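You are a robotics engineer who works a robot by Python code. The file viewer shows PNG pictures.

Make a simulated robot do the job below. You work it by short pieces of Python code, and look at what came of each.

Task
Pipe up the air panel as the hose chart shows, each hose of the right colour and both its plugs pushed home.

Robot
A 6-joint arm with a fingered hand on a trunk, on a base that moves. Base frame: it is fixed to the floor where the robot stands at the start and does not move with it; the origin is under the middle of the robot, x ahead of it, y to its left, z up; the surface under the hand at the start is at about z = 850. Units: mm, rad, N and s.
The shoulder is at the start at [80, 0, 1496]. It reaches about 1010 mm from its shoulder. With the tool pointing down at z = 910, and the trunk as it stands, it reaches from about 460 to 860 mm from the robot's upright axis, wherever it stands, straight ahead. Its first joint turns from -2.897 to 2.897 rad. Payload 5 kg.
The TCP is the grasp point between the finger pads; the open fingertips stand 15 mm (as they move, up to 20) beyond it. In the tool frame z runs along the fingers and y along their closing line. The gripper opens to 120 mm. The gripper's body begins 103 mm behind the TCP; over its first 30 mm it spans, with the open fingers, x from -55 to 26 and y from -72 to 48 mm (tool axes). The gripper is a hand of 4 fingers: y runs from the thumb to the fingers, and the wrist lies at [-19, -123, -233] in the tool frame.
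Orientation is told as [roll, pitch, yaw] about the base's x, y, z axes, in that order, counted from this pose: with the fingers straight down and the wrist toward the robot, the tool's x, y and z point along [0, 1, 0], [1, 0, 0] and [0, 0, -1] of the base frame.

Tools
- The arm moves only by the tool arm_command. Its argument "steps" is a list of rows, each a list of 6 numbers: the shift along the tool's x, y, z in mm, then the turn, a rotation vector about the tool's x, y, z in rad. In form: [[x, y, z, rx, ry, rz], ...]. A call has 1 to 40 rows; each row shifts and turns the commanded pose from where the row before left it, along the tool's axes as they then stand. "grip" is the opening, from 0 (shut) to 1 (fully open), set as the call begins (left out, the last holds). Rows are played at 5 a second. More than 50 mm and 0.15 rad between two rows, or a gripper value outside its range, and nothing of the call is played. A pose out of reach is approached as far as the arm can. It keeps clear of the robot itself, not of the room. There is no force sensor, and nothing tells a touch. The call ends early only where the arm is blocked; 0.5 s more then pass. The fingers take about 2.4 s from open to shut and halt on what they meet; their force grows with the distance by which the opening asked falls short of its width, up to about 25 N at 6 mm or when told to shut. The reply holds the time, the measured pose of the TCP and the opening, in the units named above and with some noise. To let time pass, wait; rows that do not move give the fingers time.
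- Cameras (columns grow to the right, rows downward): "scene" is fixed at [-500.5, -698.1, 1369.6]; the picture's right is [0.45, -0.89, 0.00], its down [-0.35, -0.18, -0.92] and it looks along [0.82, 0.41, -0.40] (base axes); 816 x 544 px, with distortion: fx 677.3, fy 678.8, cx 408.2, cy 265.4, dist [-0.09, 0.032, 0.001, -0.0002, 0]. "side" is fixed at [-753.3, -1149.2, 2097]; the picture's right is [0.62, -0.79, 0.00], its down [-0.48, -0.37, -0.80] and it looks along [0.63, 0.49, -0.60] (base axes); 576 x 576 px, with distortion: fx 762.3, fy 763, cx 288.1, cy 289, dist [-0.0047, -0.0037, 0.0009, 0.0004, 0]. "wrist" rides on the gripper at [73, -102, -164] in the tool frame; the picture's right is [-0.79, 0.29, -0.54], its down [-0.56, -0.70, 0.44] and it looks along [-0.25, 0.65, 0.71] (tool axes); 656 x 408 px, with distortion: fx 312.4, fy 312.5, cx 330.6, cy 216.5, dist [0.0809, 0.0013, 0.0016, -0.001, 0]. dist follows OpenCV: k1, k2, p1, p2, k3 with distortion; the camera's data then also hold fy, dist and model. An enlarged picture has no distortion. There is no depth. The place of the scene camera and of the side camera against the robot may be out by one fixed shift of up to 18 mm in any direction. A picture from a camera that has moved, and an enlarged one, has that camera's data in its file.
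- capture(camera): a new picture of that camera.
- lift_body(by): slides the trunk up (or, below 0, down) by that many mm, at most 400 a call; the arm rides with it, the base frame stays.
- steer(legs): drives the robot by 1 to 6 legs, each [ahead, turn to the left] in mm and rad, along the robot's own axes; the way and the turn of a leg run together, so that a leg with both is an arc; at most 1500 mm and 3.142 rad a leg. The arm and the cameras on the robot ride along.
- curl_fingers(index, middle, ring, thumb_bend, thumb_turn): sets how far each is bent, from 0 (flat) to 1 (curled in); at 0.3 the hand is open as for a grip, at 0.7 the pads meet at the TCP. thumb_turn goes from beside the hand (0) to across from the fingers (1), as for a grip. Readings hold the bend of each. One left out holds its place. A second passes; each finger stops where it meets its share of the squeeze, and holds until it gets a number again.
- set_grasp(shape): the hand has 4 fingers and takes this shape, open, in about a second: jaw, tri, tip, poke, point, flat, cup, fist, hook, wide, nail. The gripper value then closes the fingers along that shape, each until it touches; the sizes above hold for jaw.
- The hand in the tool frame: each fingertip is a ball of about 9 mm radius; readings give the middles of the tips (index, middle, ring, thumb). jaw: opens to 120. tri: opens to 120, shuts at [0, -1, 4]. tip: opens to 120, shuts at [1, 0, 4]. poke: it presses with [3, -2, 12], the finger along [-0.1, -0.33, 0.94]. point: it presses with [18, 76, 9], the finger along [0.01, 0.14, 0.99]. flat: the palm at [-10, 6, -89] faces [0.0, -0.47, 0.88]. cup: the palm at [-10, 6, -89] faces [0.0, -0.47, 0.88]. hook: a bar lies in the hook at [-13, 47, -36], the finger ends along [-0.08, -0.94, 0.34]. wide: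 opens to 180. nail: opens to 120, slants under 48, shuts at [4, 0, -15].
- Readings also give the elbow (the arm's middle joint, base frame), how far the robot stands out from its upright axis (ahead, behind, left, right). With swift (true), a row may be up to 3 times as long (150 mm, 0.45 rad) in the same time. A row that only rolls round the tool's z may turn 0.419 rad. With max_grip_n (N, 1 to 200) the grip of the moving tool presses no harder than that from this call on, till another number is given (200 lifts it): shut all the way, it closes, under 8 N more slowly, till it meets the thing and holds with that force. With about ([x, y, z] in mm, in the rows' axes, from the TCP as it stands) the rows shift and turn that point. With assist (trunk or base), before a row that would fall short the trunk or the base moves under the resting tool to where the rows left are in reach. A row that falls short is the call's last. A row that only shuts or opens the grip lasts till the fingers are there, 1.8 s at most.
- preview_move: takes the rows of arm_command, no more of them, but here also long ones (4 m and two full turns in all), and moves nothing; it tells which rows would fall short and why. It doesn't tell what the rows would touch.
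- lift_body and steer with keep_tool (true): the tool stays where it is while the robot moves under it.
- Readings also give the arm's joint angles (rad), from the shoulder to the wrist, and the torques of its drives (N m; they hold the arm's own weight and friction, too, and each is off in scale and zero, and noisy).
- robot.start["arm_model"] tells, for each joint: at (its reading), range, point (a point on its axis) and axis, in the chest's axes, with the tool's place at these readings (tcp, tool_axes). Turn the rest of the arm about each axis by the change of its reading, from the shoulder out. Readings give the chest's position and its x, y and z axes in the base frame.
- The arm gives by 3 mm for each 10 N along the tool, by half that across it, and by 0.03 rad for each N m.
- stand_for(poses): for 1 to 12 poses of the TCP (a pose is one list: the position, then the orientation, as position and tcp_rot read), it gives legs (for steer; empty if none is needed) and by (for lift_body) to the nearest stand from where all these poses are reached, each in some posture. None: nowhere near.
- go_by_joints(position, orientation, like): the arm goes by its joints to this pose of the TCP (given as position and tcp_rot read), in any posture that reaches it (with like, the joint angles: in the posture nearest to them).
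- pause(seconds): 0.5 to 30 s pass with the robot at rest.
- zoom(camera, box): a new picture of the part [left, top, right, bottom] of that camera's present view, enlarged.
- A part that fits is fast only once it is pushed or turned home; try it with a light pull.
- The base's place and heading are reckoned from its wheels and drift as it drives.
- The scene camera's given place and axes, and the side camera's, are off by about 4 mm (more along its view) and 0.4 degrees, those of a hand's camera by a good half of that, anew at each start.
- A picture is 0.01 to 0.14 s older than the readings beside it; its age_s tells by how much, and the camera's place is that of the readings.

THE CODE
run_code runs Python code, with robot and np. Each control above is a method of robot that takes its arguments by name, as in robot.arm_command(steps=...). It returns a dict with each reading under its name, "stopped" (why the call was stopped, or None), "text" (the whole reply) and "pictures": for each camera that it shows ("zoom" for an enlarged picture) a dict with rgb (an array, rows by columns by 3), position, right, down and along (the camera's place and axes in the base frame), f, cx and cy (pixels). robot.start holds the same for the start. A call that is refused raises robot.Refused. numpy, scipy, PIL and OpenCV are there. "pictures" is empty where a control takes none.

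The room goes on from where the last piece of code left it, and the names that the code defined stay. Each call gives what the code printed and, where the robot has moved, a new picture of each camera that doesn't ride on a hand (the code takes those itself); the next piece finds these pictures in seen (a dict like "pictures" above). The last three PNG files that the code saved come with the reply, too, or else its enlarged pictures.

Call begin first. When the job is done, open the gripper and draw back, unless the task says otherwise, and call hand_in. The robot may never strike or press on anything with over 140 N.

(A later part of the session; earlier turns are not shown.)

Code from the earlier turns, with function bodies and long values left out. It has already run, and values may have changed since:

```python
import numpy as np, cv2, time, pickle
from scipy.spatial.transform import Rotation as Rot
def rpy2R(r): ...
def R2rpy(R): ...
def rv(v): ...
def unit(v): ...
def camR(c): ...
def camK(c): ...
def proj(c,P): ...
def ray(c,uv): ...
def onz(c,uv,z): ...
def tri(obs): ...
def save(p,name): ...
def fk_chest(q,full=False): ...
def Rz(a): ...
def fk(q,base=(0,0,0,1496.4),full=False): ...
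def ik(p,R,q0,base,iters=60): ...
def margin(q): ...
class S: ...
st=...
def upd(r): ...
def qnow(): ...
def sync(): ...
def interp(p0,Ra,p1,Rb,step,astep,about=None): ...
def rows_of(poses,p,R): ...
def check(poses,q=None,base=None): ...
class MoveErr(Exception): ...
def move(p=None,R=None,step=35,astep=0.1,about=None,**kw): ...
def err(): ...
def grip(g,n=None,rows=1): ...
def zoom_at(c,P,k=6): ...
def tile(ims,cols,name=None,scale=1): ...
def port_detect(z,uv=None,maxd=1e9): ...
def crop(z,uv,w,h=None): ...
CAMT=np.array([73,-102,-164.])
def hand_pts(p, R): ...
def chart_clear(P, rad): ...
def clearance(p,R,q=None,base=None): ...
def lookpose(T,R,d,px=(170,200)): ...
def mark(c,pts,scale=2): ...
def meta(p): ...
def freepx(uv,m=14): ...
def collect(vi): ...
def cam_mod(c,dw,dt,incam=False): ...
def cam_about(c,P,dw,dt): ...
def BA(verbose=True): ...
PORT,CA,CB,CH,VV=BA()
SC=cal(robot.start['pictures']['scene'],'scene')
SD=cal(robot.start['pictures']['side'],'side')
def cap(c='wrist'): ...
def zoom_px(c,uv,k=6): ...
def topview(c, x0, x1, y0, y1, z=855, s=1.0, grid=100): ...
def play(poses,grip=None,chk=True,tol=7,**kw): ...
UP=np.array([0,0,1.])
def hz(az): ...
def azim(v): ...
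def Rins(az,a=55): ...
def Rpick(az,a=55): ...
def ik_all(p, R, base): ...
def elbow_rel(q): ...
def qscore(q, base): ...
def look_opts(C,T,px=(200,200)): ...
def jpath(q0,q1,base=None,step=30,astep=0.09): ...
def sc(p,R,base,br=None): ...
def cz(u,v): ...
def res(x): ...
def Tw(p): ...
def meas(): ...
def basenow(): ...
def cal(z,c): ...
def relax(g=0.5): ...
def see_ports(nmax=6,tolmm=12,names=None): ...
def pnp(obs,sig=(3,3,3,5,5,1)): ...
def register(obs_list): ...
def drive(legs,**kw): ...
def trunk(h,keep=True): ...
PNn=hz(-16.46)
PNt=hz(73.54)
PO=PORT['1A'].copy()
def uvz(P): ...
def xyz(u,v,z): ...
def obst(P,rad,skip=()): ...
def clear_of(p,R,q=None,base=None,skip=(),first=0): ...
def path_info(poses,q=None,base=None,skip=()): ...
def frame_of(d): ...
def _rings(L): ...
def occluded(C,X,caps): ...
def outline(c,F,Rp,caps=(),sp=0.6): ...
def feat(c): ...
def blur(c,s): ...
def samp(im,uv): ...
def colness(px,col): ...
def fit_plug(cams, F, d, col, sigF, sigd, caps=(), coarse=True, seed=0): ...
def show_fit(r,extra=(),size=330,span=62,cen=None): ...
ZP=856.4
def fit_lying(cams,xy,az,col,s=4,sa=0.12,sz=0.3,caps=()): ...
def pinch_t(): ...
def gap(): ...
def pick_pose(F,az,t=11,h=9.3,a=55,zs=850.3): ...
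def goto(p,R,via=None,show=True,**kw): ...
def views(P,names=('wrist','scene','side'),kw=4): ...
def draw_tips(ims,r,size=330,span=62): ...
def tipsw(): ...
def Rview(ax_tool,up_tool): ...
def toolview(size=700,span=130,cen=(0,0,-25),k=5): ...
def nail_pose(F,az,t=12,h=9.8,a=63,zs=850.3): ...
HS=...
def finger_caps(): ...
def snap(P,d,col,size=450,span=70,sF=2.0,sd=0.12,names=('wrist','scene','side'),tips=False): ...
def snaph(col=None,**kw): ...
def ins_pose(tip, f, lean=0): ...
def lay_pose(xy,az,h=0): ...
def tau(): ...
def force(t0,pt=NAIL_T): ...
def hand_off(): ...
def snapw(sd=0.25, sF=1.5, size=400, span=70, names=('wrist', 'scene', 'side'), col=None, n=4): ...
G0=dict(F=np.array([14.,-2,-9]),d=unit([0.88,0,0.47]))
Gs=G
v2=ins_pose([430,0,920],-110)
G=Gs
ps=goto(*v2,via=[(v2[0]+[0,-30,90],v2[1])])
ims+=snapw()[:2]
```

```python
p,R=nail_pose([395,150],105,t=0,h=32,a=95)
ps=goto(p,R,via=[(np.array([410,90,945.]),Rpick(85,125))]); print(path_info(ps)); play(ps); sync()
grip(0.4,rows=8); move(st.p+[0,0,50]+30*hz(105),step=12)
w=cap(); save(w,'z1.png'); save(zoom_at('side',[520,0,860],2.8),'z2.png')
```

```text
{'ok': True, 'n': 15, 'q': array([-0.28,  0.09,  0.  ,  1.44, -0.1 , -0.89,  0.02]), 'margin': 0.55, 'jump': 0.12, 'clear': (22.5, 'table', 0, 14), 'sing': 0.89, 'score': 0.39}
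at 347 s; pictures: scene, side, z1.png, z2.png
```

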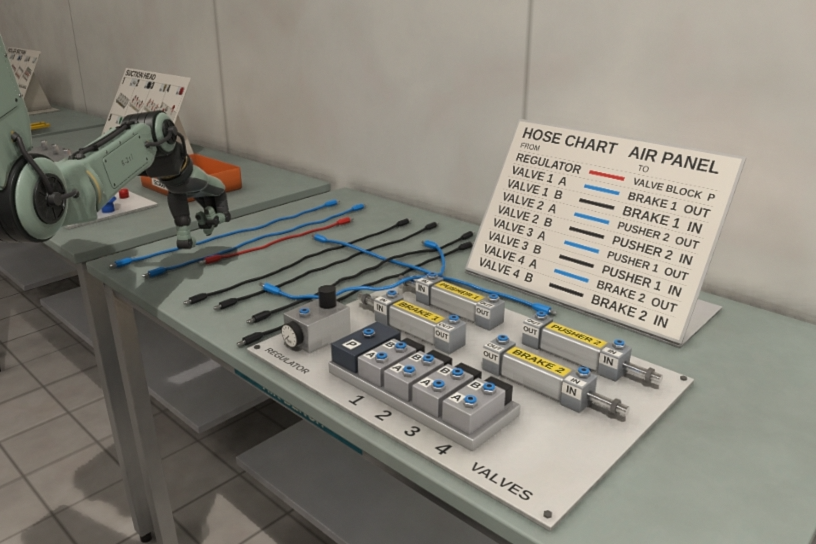

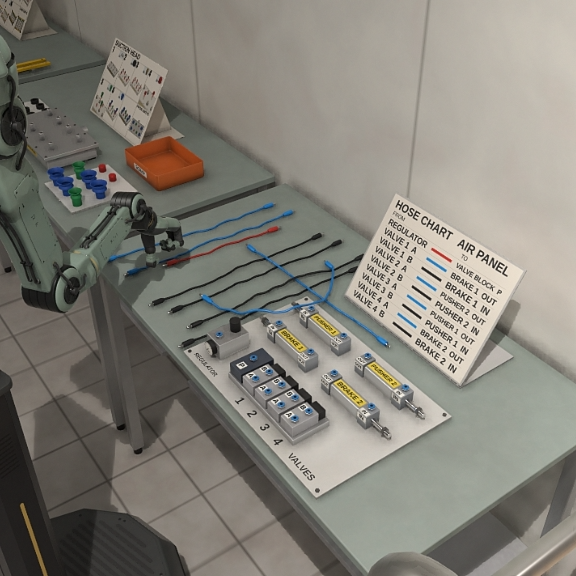

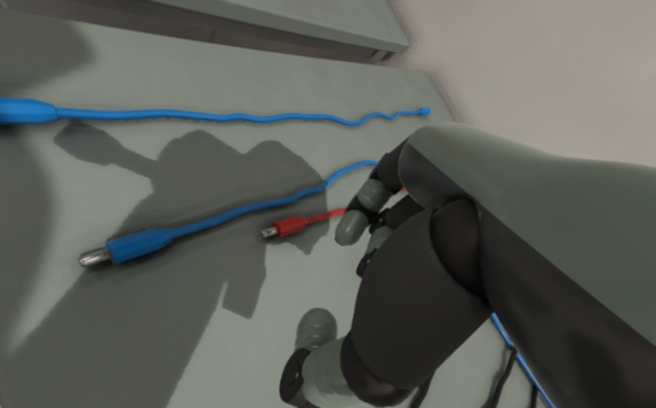

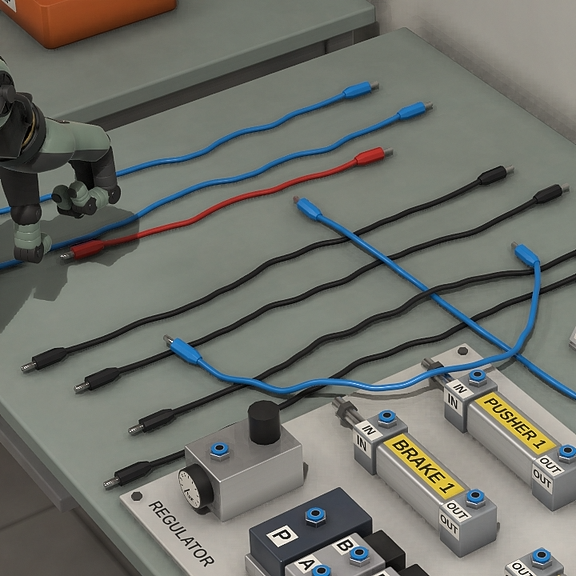

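```python
libD = r'''
BALL=np.array([3.7,-1.5,-15.7])
def grasp_pose(F,d,t=13,out=6,a=60,up=0,roll=0):
    d=unit(d); n=unit(-UP+d[2]*d); n=rv(d*np.radians(roll))@n; ar=np.radians(a)
    z=np.cos(ar)*d+np.sin(ar)*n; x=np.sin(ar)*d-np.cos(ar)*n; R=np.c_[x,np.cross(z,x),z]
    return np.asarray(F,float)-t*d-(out+up)*n-R@BALL,R
def setG(t,out,a,col):
    global G
    ar=np.radians(a); d=np.array([np.sin(ar),0,np.cos(ar)]); G=dict(F=BALL+[0,-1,0]+t*d+out*np.array([-d[2],0,d[0]]),d=d,col=col)
def find(xy,az,col,z=ZP,names=('wrist','scene','side'),s=4,sa=0.15,sz=0.5,sp=0.04,pitch=0,n=2):
    F=np.array([xy[0],xy[1],z]); d=unit(hz(az)+UP*np.tan(np.radians(pitch))); cams=[]
    for c in names:
        if c=='wrist':
            w=cap(); 
            if (F-w['position'])@w['along']<40 or not (10<proj(w,F)[0]<646 and 10<proj(w,F)[1]<398): continue
            cams.append(zoom_px(c,proj(w,F-8*d),float(np.clip(np.linalg.norm(F-w['position'])/62,2,6))))
        else: cams.append(zoom_at(c,F-8*d))
    caps=finger_caps(); rs=[fit_plug(cams,F,d,col,np.diag([s,s,sz]),np.c_[UP*sa,np.cross(UP,hz(az))*sp],caps,seed=k) for k in range(n)]
    r=max(rs,key=lambda r:sum(a-0.5*(b-a) for a,b in r['q'])); print('found',r['F'],'az',round(azim(r['d']),1),'pitch',round(float(np.degrees(np.arcsin(r['d'][2]))),1),r['q']); return r
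def pix(c,uv,z=ZP): return onz({'scene':SC,'side':SD}[c],uv,z)
def snapw(size=400,span=70,names=('wrist','scene','side'),col=None,angs=None):
    p,R=meas(); h=hand_off(); C=BALL+[0,0,3]; cams=views(p+R@(C+[6,0,0]),names); caps=finger_caps(); best=None
    for k,a_ in enumerate([None]+list(angs if angs is not None else (h['a']-14,h['a']+14))):
        if a_ is None: d=unit(G['d']); F=G['F']
        else: d=np.array([np.sin(np.radians(a_)),0,np.cos(np.radians(a_))]); F=BALL+h['t']*d+h['out']*np.array([-d[2],0,d[0]])
        e=unit(np.cross([0,1,0],d)); Rp=R@np.c_[e,np.cross(d,e),d]
        r=fit_plug(cams,p+R@F,R@d,col or G['col'],Rp*[2,1.5,1.5],Rp[:,:2]*[0.08,0.12],caps,seed=k); s=sum(a-0.5*(b-a) for a,b in r['q'])
        if best is None or s>best[0]: best=(s,r)
    r=best[1]; G['F']=R.T@(r['F']-p); G['d']=R.T@r['d']; G['r']=r
    print(hand_off(),r['q'],'y',round(G['F'][1],1),'w',st.r['gripper_width'],'t',st.r['time']); return show_fit(r,size=size,span=span)
'''
open('libD.py','w').write(libD); exec(libD)
grip(0.17,rows=6)
a_=pix('scene',(265,287),862); b_=pix('scene',(279,292),858); print(a_,b_,azim(a_-b_))
p,R=grasp_pose(a_,hz(azim(a_-b_)),up=45); ps=goto(p,R); print(path_info(ps)); play(ps); sync()
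r=find(a_,azim(a_-b_),'blue',z=862,sz=3,sp=0.15,pitch=10,s=5); tile(show_fit(r,span=90,size=450),3,'z1.png')
```

```text
[380.58  23.82 862.  ] [381.56  -6.3  858.  ] 91.86213381545011
{'ok': True, 'n': 8, 'q': array([ 0.31,  0.07,  0.  ,  1.43,  0.72, -1.07, -0.38]), 'margin': 0.94, 'jump': 0.12, 'clear': (42.0, 'table', 0, 4), 'sing': 1.04, 'score': 0.59}
found [382.74  24.24 862.17] az 86.1 pitch 5.6 [(32, 34), (138, 144), (120, 143)]
at 352 s; pictures: scene, side, z1.png
```

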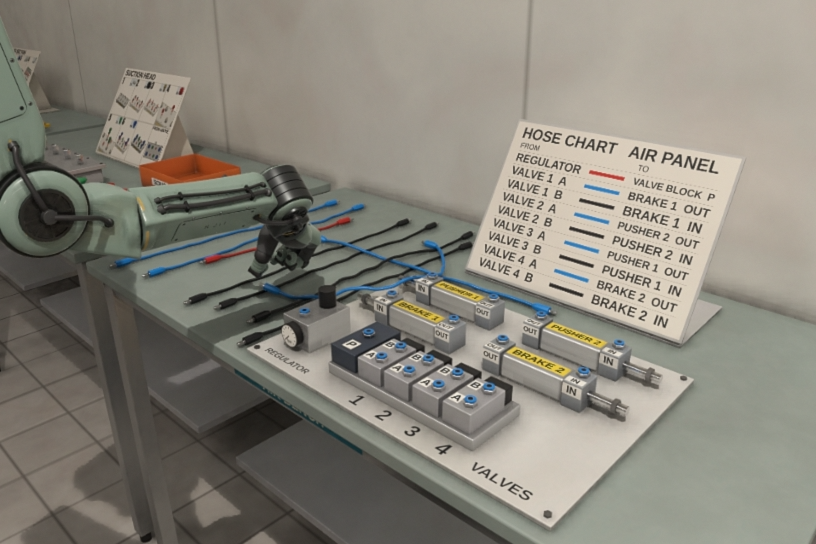

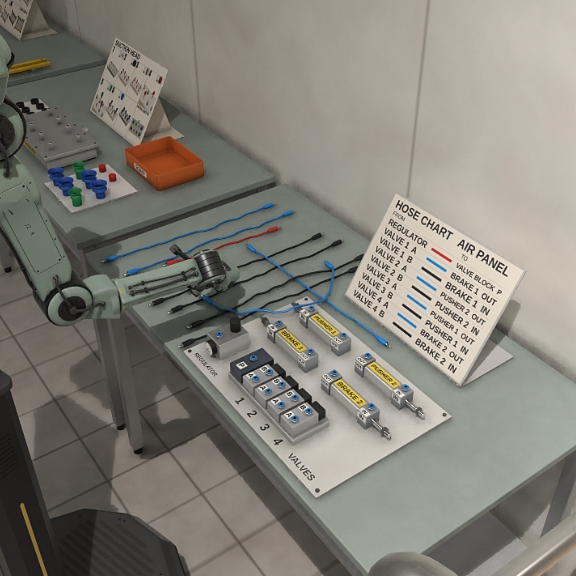

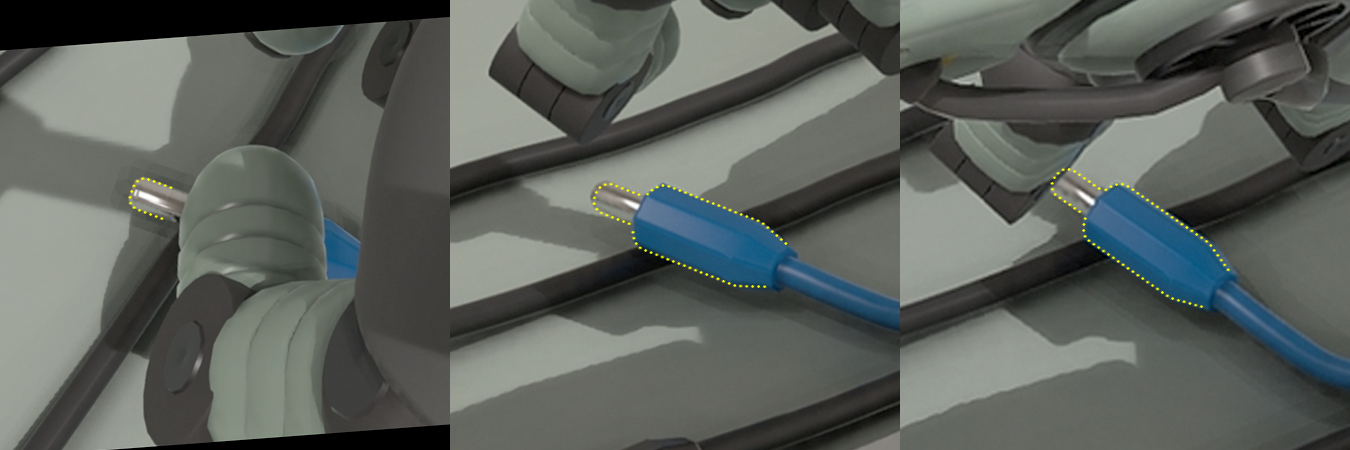

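```python
F,d=r['F'],r['d']
move(*grasp_pose(F,d,t=14,out=6,a=64,up=14),step=12); relax(); t0=tau()
move(*grasp_pose(F,d,t=14,out=6,a=64),step=4); print(err(),force(t0))
grip(0,n=200,rows=8); setG(14,6,64,'blue'); print(st.r['gripper_width'],st.r['fingertips'])
move(st.p+[0,0,30],step=8); ims=snapw()[:2]
v2=ins_pose([440,-20,930],-110)
ps=goto(*v2,via=[(np.array([410,10,980.]),Rpick(80,110))]); print(path_info(ps)); play(ps); sync()
ims+=snapw()[:2]
for i in range(4):
    upd(robot.pause(seconds=12)); ims+=snapw()[:2]
    if st.r['gripper_width']<1.5: break
tile(ims,4,'z1.png')
```

```text
[ 0.78 -2.99  1.55 -4.81  4.32  4.05] [ 1.02  0.47 -1.1 ]
3.8 [[4.9, 11.4, -14.5], [-10.7, -2.0, -69.1], [-33.7, -4.9, -77.0], [2.7, -15.8, -16.4]]
{'t': 13.5, 'out': 11.6, 'a': 68.6, 'yaw': -3.4} [(118, 123), (46, 59), (0, 0)] y -1.2 w 3.7 t 357.9
Traceback (most recent call last):
  File "code55", line 7, in <module>
    ps=goto(*v2,via=[(np.array([410,10,980.]),Rpick(80,110))]); print(path_info(ps)); play(ps); sync()
ValueError: min() iterable argument is empty
at 358 s; pictures: scene, side, 698_zoom.png, 699_zoom.png, 700_zoom.png
```

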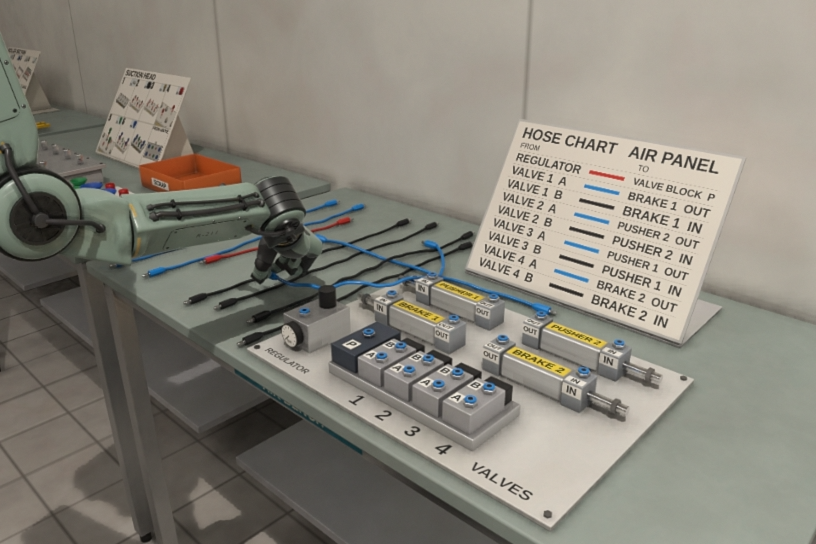

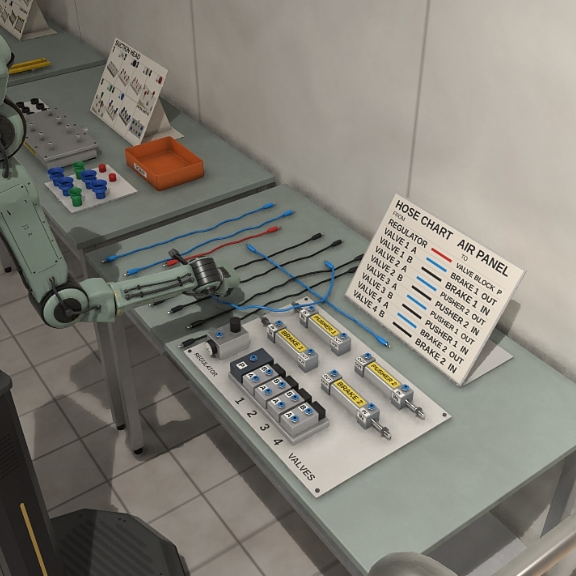

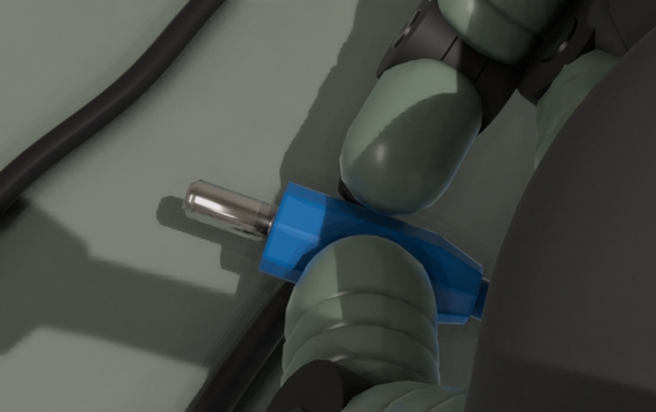

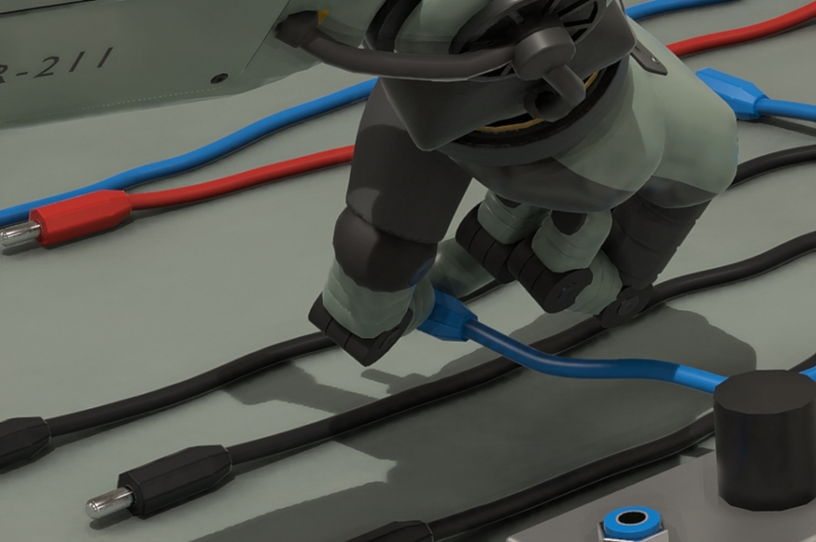

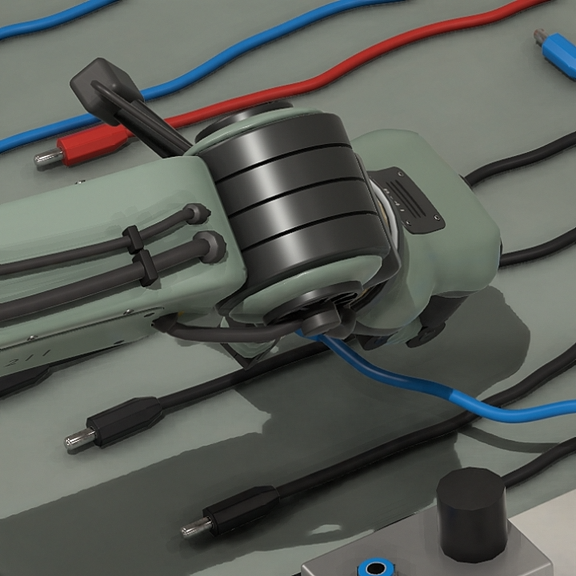

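```python
v2=ins_pose([390,-40,960],-100)
ps=goto(*v2,via=[(np.array([400,10,970.]),Rpick(80,110))]); print(path_info(ps)); play(ps); sync()
ims+=snapw()[:2]
for i in range(4):
    if st.r['gripper_width']<1.5: break
    upd(robot.pause(seconds=12)); ims+=snapw()[:2]
tile(ims,4,'z1.png')
```

```text
{'ok': True, 'n': 22, 'q': array([-0.41,  0.24,  0.  ,  1.18, -1.33, -1.45,  0.4 ]), 'margin': 0.56, 'jump': 0.11, 'clear': (31.9, 'table', 0, 2), 'sing': 1.0, 'score': 0.53}
{'t': 14.5, 'out': 11.2, 'a': 73.4, 'yaw': -3.9} [(112, 127), (141, 157), (126, 136)] y -4.1 w 3.2 t 362.6
{'t': 14.5, 'out': 11.1, 'a': 73.0, 'yaw': -4.7} [(110, 127), (131, 145), (118, 127)] y -4.2 w 3.3 t 375.6
{'t': 14.5, 'out': 11.1, 'a': 73.0, 'yaw': -4.7} [(109, 127), (131, 145), (118, 127)] y -4.2 w 3.3 t 387.6
{'t': 14.5, 'out': 11.1, 'a': 73.0, 'yaw': -4.7} [(109, 127), (132, 145), (118, 127)] y -4.2 w 3.3 t 399.6
{'t': 14.9, 'out': 11.1, 'a': 73.5, 'yaw': -6.0} [(106, 127), (130, 144), (116, 129)] y -4.4 w 2.5 t 411.6
at 412 s; pictures: scene, side, z1.png
```

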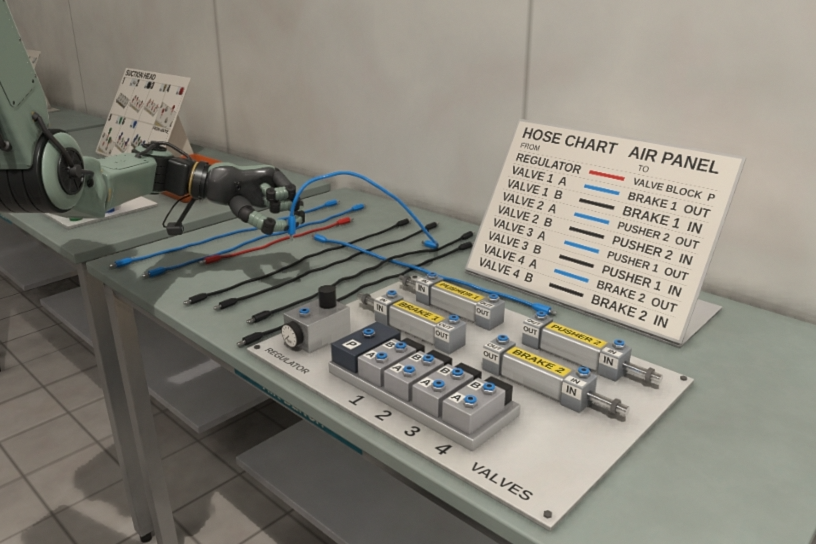

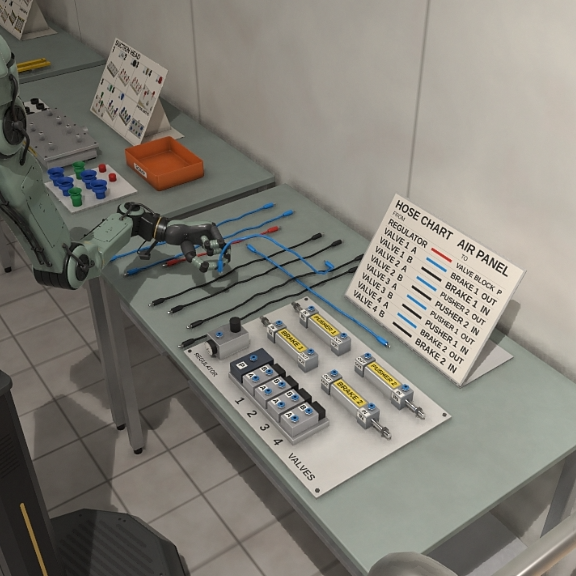

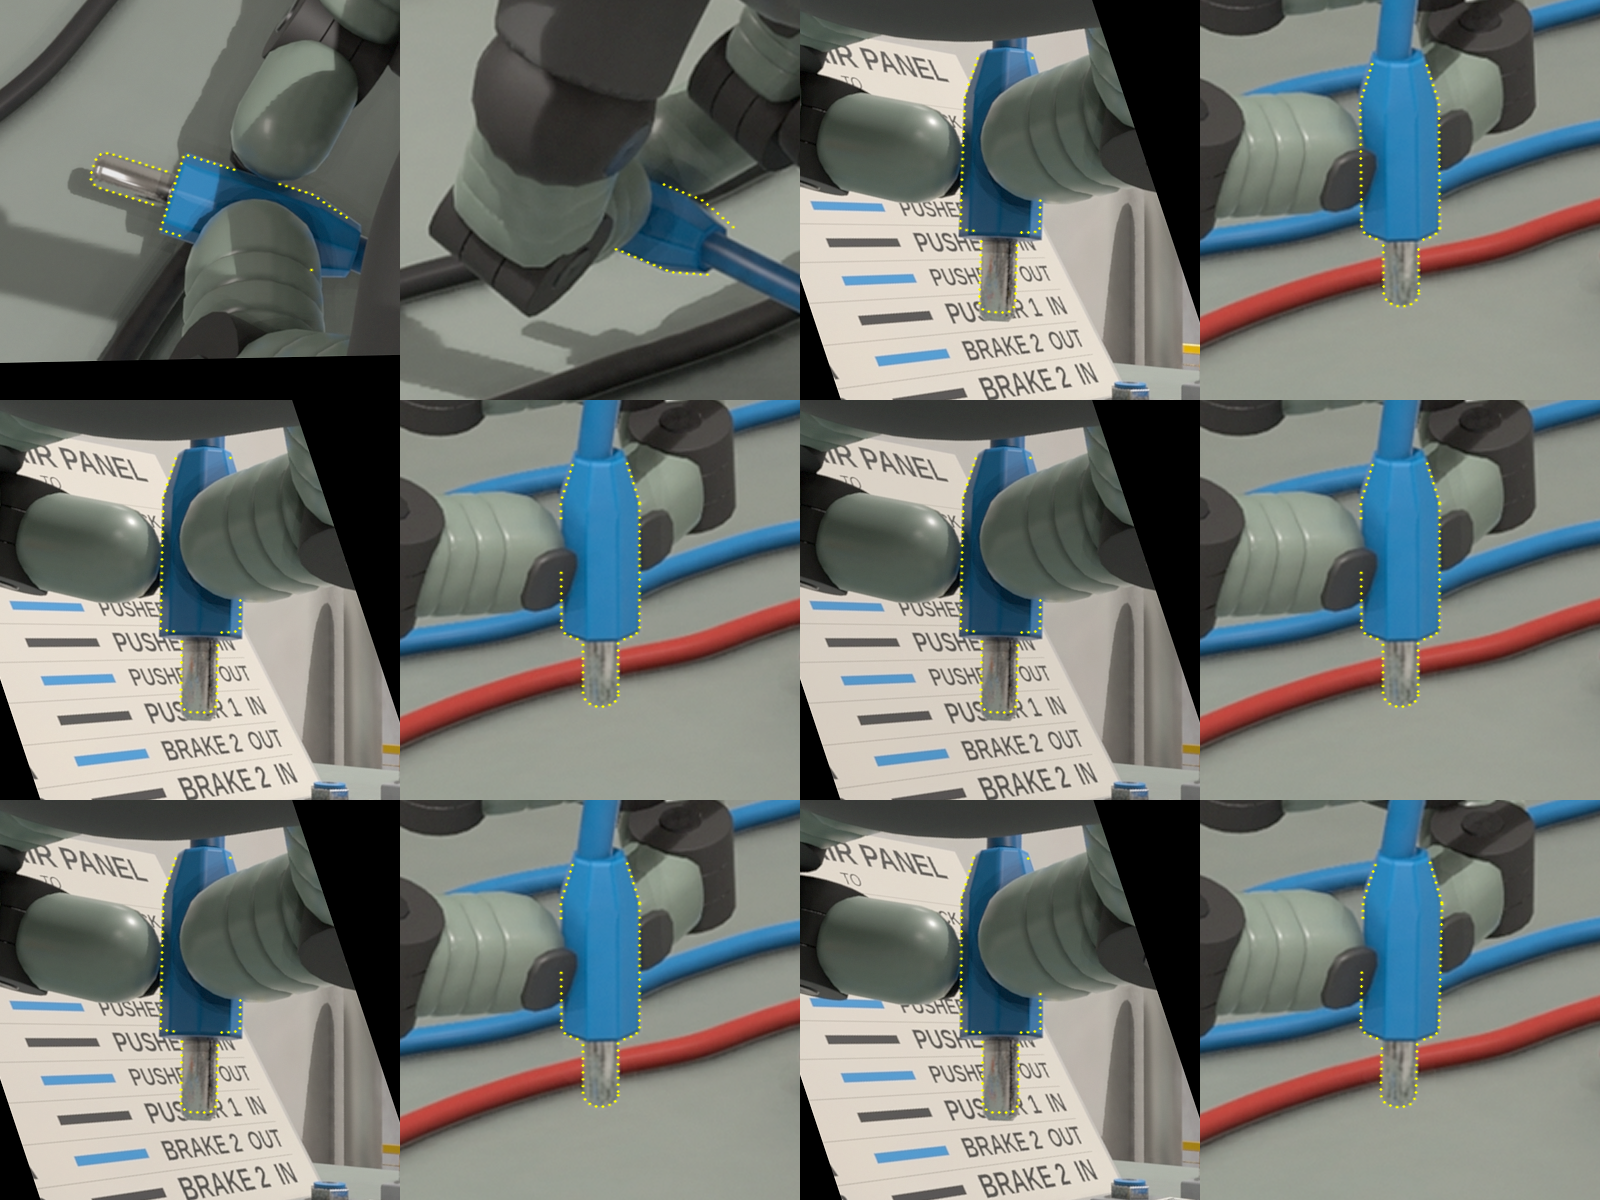

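```python
libE = r'''
def qscore(q,base):
    e=elbow_rel(q); col=np.hypot(e[0]+100,max(abs(e[1])-70,0))-122
    E=Rz(base[2])@e+[base[0],base[1],base[3]]; u=uvz(E)[0]
    eb=max((E[2]-75-990)/200,(-u-190)/200)
    return min(margin(q)-0.03,abs(q[5])-0.2,col/200,eb,q[3]-0.35)
def best_trunk(poses,br=-1,b=None,hs=range(1200,1557,12)):
    b=basenow() if b is None else b; out=[]
    for h in hs:
        bb=(b[0],b[1],b[2],h); out.append((min(max([qscore(q,bb) for q in ik_all(p,R,bb) if br is None or np.sign(q[5])==br]+[-9]) for p,R in poses),h))
    return max(out)
def los(C,X,skip=()):
    t=np.linspace(0.02,1,60)[:,None]; L=np.linalg.norm(C-X); P=X+(C-X)*t*min(1,260/L)
    P=P[np.linalg.norm(P-X,axis=1)>16]
    return min(o[0].min() for o in obst(P,0.,skip))
def survey(k,fs=range(-170,31,10),lean=0,b=None):
    for f in fs:
        p,R=ins_pose(PORT[k]-[0,0,14.1],f,lean); c=clear_of(p,R,skip=(k,))
        if c[0]<-1: continue
        ph=ins_pose(PORT[k]+[0,0,4],f,lean); s=best_trunk([(p,R),(p+[0,0,60],R)],-1,b); s2=best_trunk([(p,R),(p+[0,0,60],R)],1,b)
        cc=clear_of(p,R,skip=(k,),first=17)
        print('  %s f %4d clear %s cam %s arm- %.2f@%d arm+ %.2f@%d los %.0f'%(k,f,c,cc[:2],*s,*s2,los(ph[0]+ph[1]@CAMT,PORT[k]+[0,0,2],(k,))))
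'''
open('libE.py','w').write(libE); exec(libE)
HS[17]=[75,-108,-171,16]
print(G['F'],G['d'])
USED=set()
for k in ['P2IN','B2IN','P2OUT','B2OUT','4B','4A']:
    survey(k,range(-160,1,10)); USED.add(k)
USED=set()
```

```text
[14.94 -4.37 -0.81] [ 0.95 -0.1   0.28]
  P2IN f -160 clear (10.2, 'box12', 3) cam (12.4, 'box12') arm- -9.00@1548 arm+ -9.00@1548 los 9
  P2IN f -150 clear (10.2, 'box12', 3) cam (12.4, 'box12') arm- -9.00@1548 arm+ -9.00@1548 los 8
  P2IN f -120 clear (7.5, 'box8', 17) cam (7.5, 'box8') arm- 0.18@1404 arm+ 0.03@1416 los 7
  P2IN f -110 clear (0.8, 'box6', 17) cam (0.8, 'box6') arm- 0.23@1440 arm+ 0.05@1464 los 8
  P2IN f -100 clear (11.5, 'box10', 17) cam (11.5, 'box10') arm- 0.18@1464 arm+ 0.12@1488 los 3
  P2IN f  -90 clear (1.2, 'box10', 17) cam (1.2, 'box10') arm- 0.11@1344 arm+ 0.03@1380 los 6
  P2IN f  -50 clear (0.8, 'box1', 17) cam (0.8, 'box1') arm- 0.17@1356 arm+ 0.24@1452 los 3
  P2IN f  -40 clear (12.5, 'box12', 1) cam (12.5, 'box12') arm- 0.10@1332 arm+ 0.17@1416 los 0
  P2IN f  -30 clear (12.5, 'box12', 1) cam (13.2, 'box12') arm- 0.02@1296 arm+ 0.11@1356 los 9
  P2IN f  -20 clear (12.5, 'box12', 1) cam (14.2, 'box12') arm- -0.05@1272 arm+ 0.01@1284 los 9
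  P2IN f  -10 clear (12.5, 'box12', 1) cam (15.2, 'box12') arm- -9.00@1548 arm+ -9.00@1548 los 9
  P2IN f    0 clear (12.5, 'box12', 1) cam (16.0, 'box12') arm- -9.00@1548 arm+ -9.00@1548 los 9
  B2IN f -150 clear (0.9, 'box8', 17) cam (0.9, 'box8') arm- 0.13@1368 arm+ 0.05@1368 los 8
  B2IN f -120 clear (6.0, 'box1', 17) cam (6.0, 'box1') arm- 0.36@1500 arm+ 0.17@1512 los 7
  B2IN f  -50 clear (9.2, 'box0', 17) cam (9.2, 'box0') arm- 0.45@1320 arm+ 0.48@1392 los 9
  B2IN f  -40 clear (12.4, 'box10', 1) cam (12.5, 'box10') arm- 0.38@1296 arm+ 0.42@1380 los 9
  B2IN f  -30 clear (12.4, 'box10', 1) cam (13.1, 'box10') arm- 0.31@1284 arm+ 0.34@1344 los 9
  B2IN f  -20 clear (12.4, 'box10', 1) cam (14.1, 'box10') arm- 0.22@1260 arm+ 0.24@1308 los 9
  B2IN f  -10 clear (12.4, 'box10', 1) cam (15.1, 'box10') arm- 0.12@1236 arm+ 0.13@1260 los 9
  B2IN f    0 clear (12.4, 'box10', 1) cam (15.9, 'box10') arm- -0.04@1200 arm+ -0.01@1200 los 9
  P2OUT f -160 clear (12.4, 'box12', 1) cam (16.3, 'box12') arm- -9.00@1548 arm+ -9.00@1548 los 9
  P2OUT f -150 clear (12.4, 'box12', 1) cam (15.8, 'box12') arm- -0.06@1224 arm+ -0.06@1224 los 9
  P2OUT f -120 clear (6.9, 'box8', 17) cam (6.9, 'box8') arm- 0.25@1440 arm+ 0.13@1452 los 7
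  P2OUT f  -90 clear (0.6, 'box6', 17) cam (0.6, 'box6') arm- 0.25@1368 arm+ 0.25@1368 los 2
  P2OUT f  -10 clear (8.3, 'box1', 17) cam (8.3, 'box1') arm- -0.04@1344 arm+ 0.16@1380 los 7
  P2OUT f    0 clear (4.6, 'box10', 17) cam (4.6, 'box10') arm- -0.07@1296 arm+ 0.05@1308 los 6
  B2OUT f -150 clear (-0.4, 'box8', 17) cam (-0.4, 'box8') arm- 0.18@1404 arm+ 0.12@1404 los 9
  B2OUT f -120 clear (2.8, 'box4', 16) cam (7.0, 'box6') arm- 0.41@1524 arm+ 0.24@1548 los 7
  B2OUT f -110 clear (0.8, 'box4', 16) cam (11.1, 'box1') arm- 0.46@1548 arm+ 0.25@1272 los 2
  B2OUT f  -50 clear (5.2, 'box1', 17) cam (5.2, 'box1') arm- 0.53@1272 arm+ 0.53@1272 los -2
  B2OUT f  -40 clear (5.7, 'box1', 17) cam (5.7, 'box1') arm- 0.55@1308 arm+ 0.55@1308 los -2
  B2OUT f  -30 clear (-0.0, 'box1', 17) cam (-0.0, 'box1') arm- 0.45@1296 arm+ 0.53@1404 los -2
  B2OUT f  -10 clear (8.3, 'box1', 17) cam (8.3, 'box1') arm- 0.25@1308 arm+ 0.28@1452 los -2
  B2OUT f    0 clear (10.1, 'box10', 3) cam (12.3, 'box10') arm- 0.10@1320 arm+ 0.15@1416 los -1
  4B f -110 clear (7.8, '4A', 3) cam (8.0, 'box1') arm- 0.38@1308 arm+ 0.38@1308 los 0
  4B f -100 clear (4.3, '4A', 3) cam (7.3, '4A') arm- 0.31@1296 arm+ 0.19@1404 los 1
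  4B f  -90 clear (2.9, '4A', 3) cam (5.7, '4A') arm- 0.28@1296 arm+ -0.11@1536 los 1
  4B f  -80 clear (2.9, '4A', 3) cam (5.2, '4A') arm- 0.28@1296 arm+ 0.25@1356 los 8
  4B f  -70 clear (2.9, '4A', 3) cam (5.2, '4A') arm- 0.31@1296 arm+ 0.31@1296 los 8
  4B f  -60 clear (4.0, '4A', 3) cam (5.7, '4A') arm- 0.35@1272 arm+ 0.35@1272 los 3
  4B f  -50 clear (7.3, '4A', 3) cam (7.4, '4A') arm- 0.39@1224 arm+ 0.39@1224 los 1
  4B f  -40 clear (9.8, '3B', 2) cam (10.2, '4A') arm- 0.42@1224 arm+ 0.42@1224 los 1
  4B f  -30 clear (10.2, '3B', 2) cam (12.4, 'box1') arm- 0.33@1332 arm+ 0.42@1536 los 2
  4B f  -20 clear (12.1, '3B', 2) cam (12.4, 'box1') arm- 0.18@1368 arm+ 0.24@1512 los 7
  4B f  -10 clear (12.4, 'box1', 20) cam (12.4, 'box1') arm- 0.03@1380 arm+ 0.09@1488 los 9
  4B f    0 clear (12.4, 'box1', 1) cam (12.6, 'box1') arm- -0.08@1428 arm+ -0.07@1440 los 9
  4A f -100 clear (0.8, '4B', 2) cam (1.8, '4B') arm- 0.21@1296 arm+ 0.12@1416 los 9
  4A f  -90 clear (7.0, '4B', 21) cam (7.0, '4B') arm- 0.21@1296 arm+ 0.02@1440 los 9
  4A f  -80 clear (12.1, '4B', 21) cam (12.1, '4B') arm- 0.23@1308 arm+ 0.23@1308 los 9
  4A f  -70 clear (12.4, 'box1', 1) cam (12.7, 'box1') arm- 0.28@1308 arm+ 0.28@1308 los 9
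  4A f  -60 clear (12.4, 'box1', 1) cam (12.6, 'box1') arm- 0.31@1284 arm+ 0.31@1284 los 9
  4A f  -50 clear (10.4, '3A', 2) cam (12.4, 'box1') arm- 0.33@1224 arm+ 0.33@1224 los 9
  4A f  -40 clear (9.8, '3A', 2) cam (12.4, 'box1') arm- 0.36@1224 arm+ 0.36@1224 los 9
  4A f  -30 clear (10.2, '3A', 2) cam (12.4, 'box1') arm- 0.27@1356 arm+ 0.35@1548 los 9
  4A f  -20 clear (12.1, '3A', 2) cam (12.4, 'box1') arm- 0.12@1380 arm+ 0.19@1536 los 9
  4A f  -10 clear (12.4, 'box1', 20) cam (12.4, 'box1') arm- -0.03@1404 arm+ 0.03@1500 los 9
  4A f    0 clear (12.4, 'box1', 1) cam (12.6, 'box1') arm- -0.13@1452 arm+ -0.12@1464 los 9
at 412 s; pictures: none, as the robot has not moved
```

```python
libF = r'''
def lay_pose(xy,az,h=0):
    d=unit(G['d']); R=Rot.align_vectors([hz(az),-UP],[d,unit(np.array([0,0,1.])-d[2]*d)],weights=[1e3,1])[0].as_matrix()
    return np.array([xy[0],xy[1],ZP+h])-R@G['F'],R
def goto(p,R,via=None,q0=None,b=None):
    q0=qnow() if q0 is None else q0; b=basenow() if b is None else b; ps=[]
    for pp,RR in (via or [])+[(p,R)]:
        c=ik_all(pp,RR,b)
        if not c: raise MoveErr('out of reach %s'%pp)
        q=min(c,key=lambda q:(np.sign(q[5])!=np.sign(q0[5]),np.abs(q-q0).sum())); ps+=jpath(q0,q,b); q0=q
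    ps[-1]=(np.array(p,float),R); return ps
def run(ps,minclear=8,skip=(),**kw):
    i=path_info(ps,skip=skip); print({k:v for k,v in i.items() if k in('ok','n','i','q','clear','score','jump')})
    if not i['ok'] or i['clear'][0]<minclear or i['jump']>0.45: raise MoveErr('path refused')
    play(ps,**kw); relax(0.8)
def overview(name='z3.png',c=(330,-330,900)):
    tile([zoom_at('scene',np.array(c,float),1.75),zoom_at('side',np.array(c,float),2.0)],2,name)
'''
open('libF.py','w').write(libF); exec(libF)
tg=lay_pose([385,185],125,40)
run(goto(*tg,via=[(np.array([400,60,980.]),Rpick(100,110))]))
move(*lay_pose([385,185],125,1.5),step=10); grip(0.2,rows=4); move(st.p+[0,0,60],step=15)
r=find([275,-35],167,'black',names=('scene','side'),s=6); ims=show_fit(r,span=130,size=450); tile(ims,2,'z1.png')
save(topview(zoom_at('side',[520,0,860],2.6),150,900,-300,350,855,1.2),'z2.png')
```

```text
{'ok': True, 'n': 21, 'q': array([-0.09,  0.2 ,  0.  ,  1.33,  0.52, -1.08, -0.45]), 'jump': 0.11, 'clear': (46.9, 'table', 0, 20), 'score': 0.48}
found [279.31 -31.22 857.15] az 163.4 pitch -0.4 [(149, 160), (128, 159)]
at 421 s; pictures: scene, side, z1.png, z2.png
```

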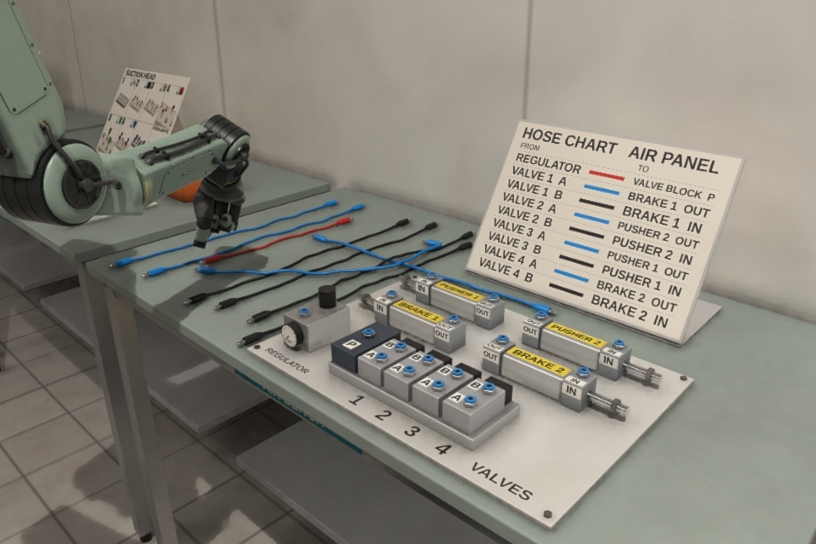

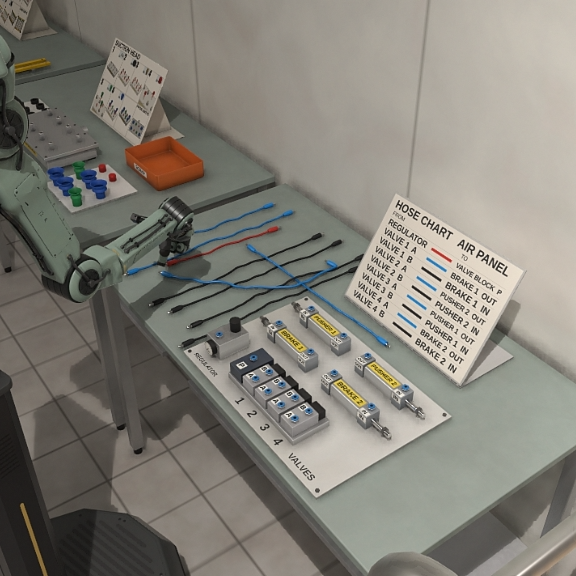

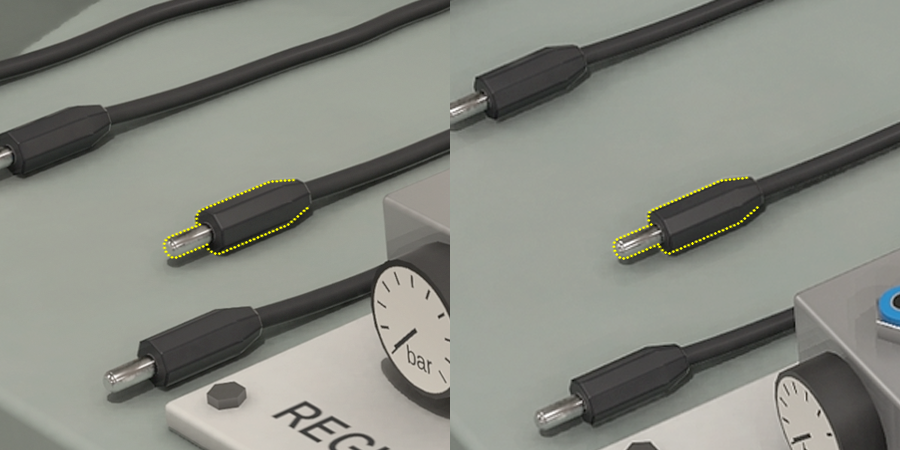

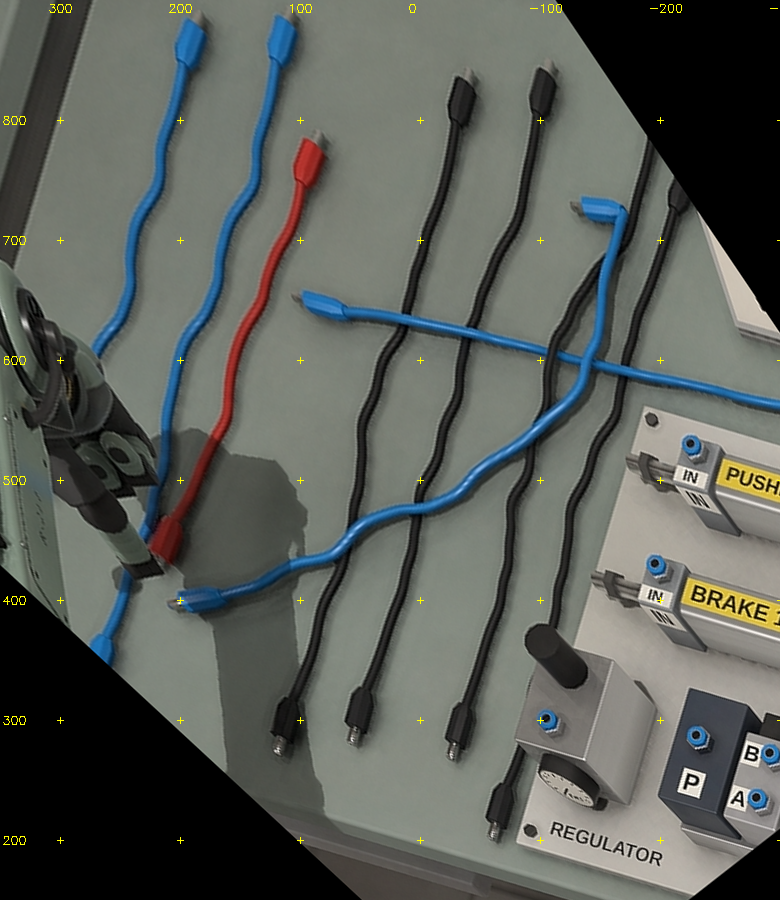

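```python
def panelview(c,u0=-160,u1=560,v0=-620,v1=700,z=855,s=1.0,grid=100):
    us=np.arange(u1,u0,-1/s); vs=np.arange(v1,v0,-1/s); U,V=np.meshgrid(us,vs,indexing='ij')
    P=PO+U.reshape(-1,1)*PNn+V.reshape(-1,1)*PNt+z*UP; uv=proj(c,P); uv[((P-c['position'])@c['along'])<10]=-1
    uv=uv.reshape(*U.shape,2).astype(np.float32); im=cv2.remap(np.asarray(c['rgb']),uv[...,0],uv[...,1],cv2.INTER_CUBIC)
    for x in range(int(np.ceil(u0/grid))*grid,int(u1),grid):
        cv2.putText(im,str(x),(2,int((u1-x)*s)+4),0,0.4,(255,255,0),1)
        for y in range(int(np.ceil(v0/grid))*grid,int(v1),grid): cv2.drawMarker(im,(int((v1-y)*s),int((u1-x)*s)),(255,255,0),cv2.MARKER_CROSS,7,1)
    for y in range(int(np.ceil(v0/grid))*grid,int(v1),grid): cv2.putText(im,str(y),(int((v1-y)*s)-12,12),0,0.4,(255,255,0),1)
    return im
save(panelview(cap('side')),'z1.png')
for uv in [(200,-420),(150,-400),(100,-380),(60,-400)]:
    P=xyz(*uv,ZP); print(uv,P,[(az,)+tuple(np.round(best_trunk([grasp_pose(P,hz(az)),grasp_pose(P,hz(az),up=40)]),2)) for az in (-20,-50,-80,-110)])
```

```text
(200, -420) [ 261.28 -781.23  856.4 ] [(-20, np.float64(0.16), np.float64(1320.0)), (-50, np.float64(0.08), np.float64(1272.0)), (-80, np.int64(-9), np.int64(1548)), (-110, np.int64(-9), np.int64(1548))]
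(150, -400) [ 218.99 -747.88  856.4 ] [(-20, np.float64(0.28), np.float64(1404.0)), (-50, np.float64(0.23), np.float64(1368.0)), (-80, np.float64(-0.02), np.float64(1200.0)), (-110, np.int64(-9), np.int64(1548))]
(100, -380) [ 176.71 -714.53  856.4 ] [(-20, np.float64(0.34), np.float64(1464.0)), (-50, np.float64(0.34), np.float64(1440.0)), (-80, np.float64(0.19), np.float64(1332.0)), (-110, np.int64(-9), np.int64(1548))]
(60, -400) [ 132.68 -722.38  856.4 ] [(-20, np.float64(0.35), np.float64(1464.0)), (-50, np.float64(0.35), np.float64(1452.0)), (-80, np.float64(0.21), np.float64(1368.0)), (-110, np.int64(-9), np.int64(1548))]
at 421 s; pictures: z1.png
```

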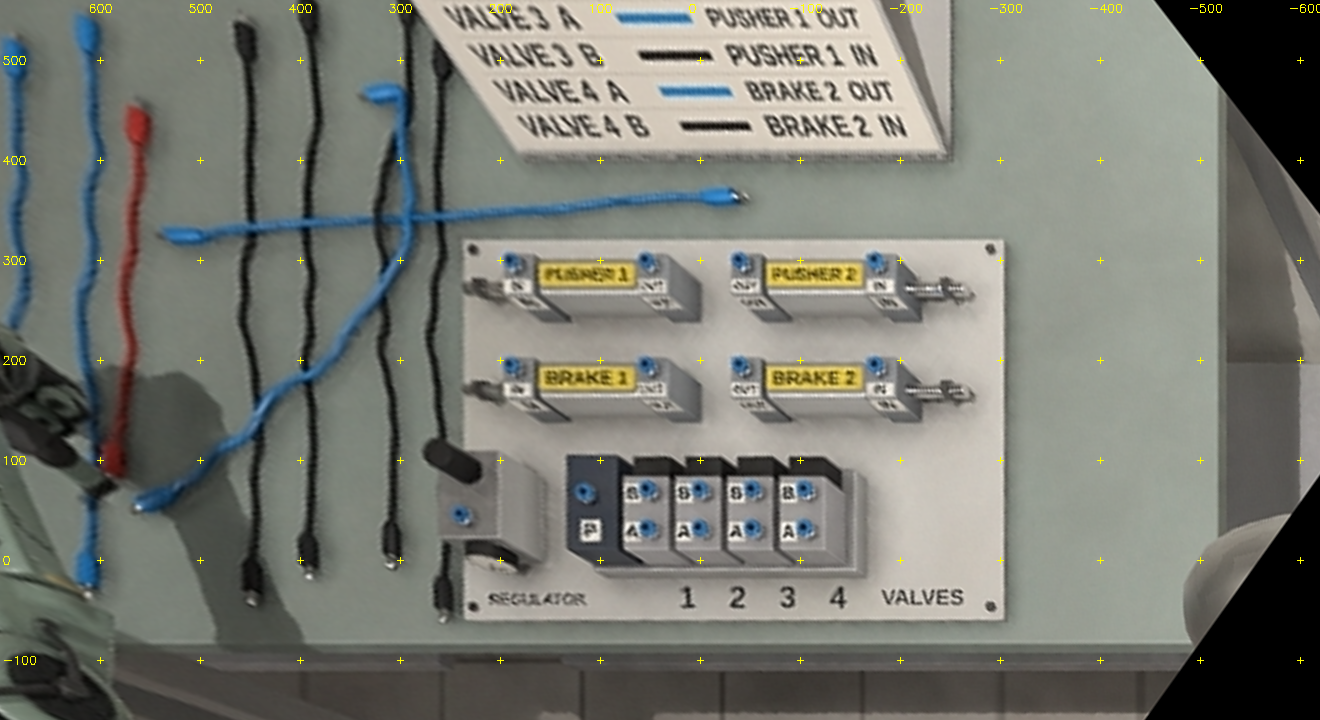

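```python
libG = r'''
def pick(r,col,t=14,out=5.5,a=60,n=200,via=None,refit=True,lift=25,gap_=0.165,names=('wrist','scene','side'),size=330,minclear=5):
    F,d=r['F'],r['d']; ims=[]
    grip(gap_,rows=1)
    p,R=grasp_pose(F,d,t,out,a,up=22); ps=goto(p,R,via=via) if via is not None else goto(p,R,via=[grasp_pose(F,d,t,out,a,up=60)])
    run(ps,minclear); sync(); move(p,R)
    if refit:
        r2=find(F,azim(d),col,z=F[2],s=2.5,sa=0.08,sz=0.4 if abs(F[2]-ZP)<1.5 else 1.5,pitch=np.degrees(np.arcsin(d[2])),names=names); ims+=show_fit(r2,size=size,span=90)[:2]
        if sum(a_ for a_,b_ in r2['q'])>0.6*sum(b_ for a_,b_ in r2['q']) and np.linalg.norm(r2['F']-F)<6: F,d=r2['F'],r2['d']
        else: tile(ims,2,'z1.png'); raise MoveErr('refit doubtful')
    if abs(F[2]-ZP)<1.5 and abs(d[2])<0.07: F=np.array([F[0],F[1],856.6]); d=hz(azim(d))
    relax(0.6); move(*grasp_pose(F,d,t,out,a,up=12),step=8); relax(0.5); t0=tau()
    move(*grasp_pose(F,d,t,out,a,up=5),step=5); relax(0.4); move(*grasp_pose(F,d,t,out,a),step=3); print('down',err()[:3],force(t0))
    grip(0,n=n,rows=8); setG(t,out+3,a+4,col); print('width',st.r['gripper_width'])
    move(st.p+[0,0,lift],step=7); ims+=snapw(size=size,names=names)[:2]
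    return ims
'''
open('libG.py','w').write(libG); exec(libG)
r=find([279.3,-31.2],163.4,'black',names=('scene','side'),s=2)
p,R=grasp_pose(r['F'],r['d'],14,5.5,60,up=22)
ims=pick(r,'black',via=[(p+[10,10,110],Rpick(125,70))]); tile(ims,4,'z1.png')
```

```text
found [279.39 -30.95 856.92] az 162.8 pitch -0.9 [(159, 161), (133, 161)]
{'ok': True, 'n': 16, 'q': array([ 0.36,  0.49,  0.  ,  0.74,  0.62, -1.74, -1.52]), 'jump': 0.13, 'clear': (24.7, 'table', 0, 15), 'score': 0.24}
found [281.25 -31.19 856.72] az 161.8 pitch -0.8 [(71, 81), (122, 148), (72, 121)]
down [-0.01 -1.82  1.45] [ 0.55  0.53 -0.79]
width 5.1
{'t': 13.7, 'out': 7.4, 'a': 60.2, 'yaw': 2.7} [(93, 100), (77, 107), (91, 112)] y -1.3 w 5.3 t 431.8
at 432 s; pictures: scene, side, z1.png
```

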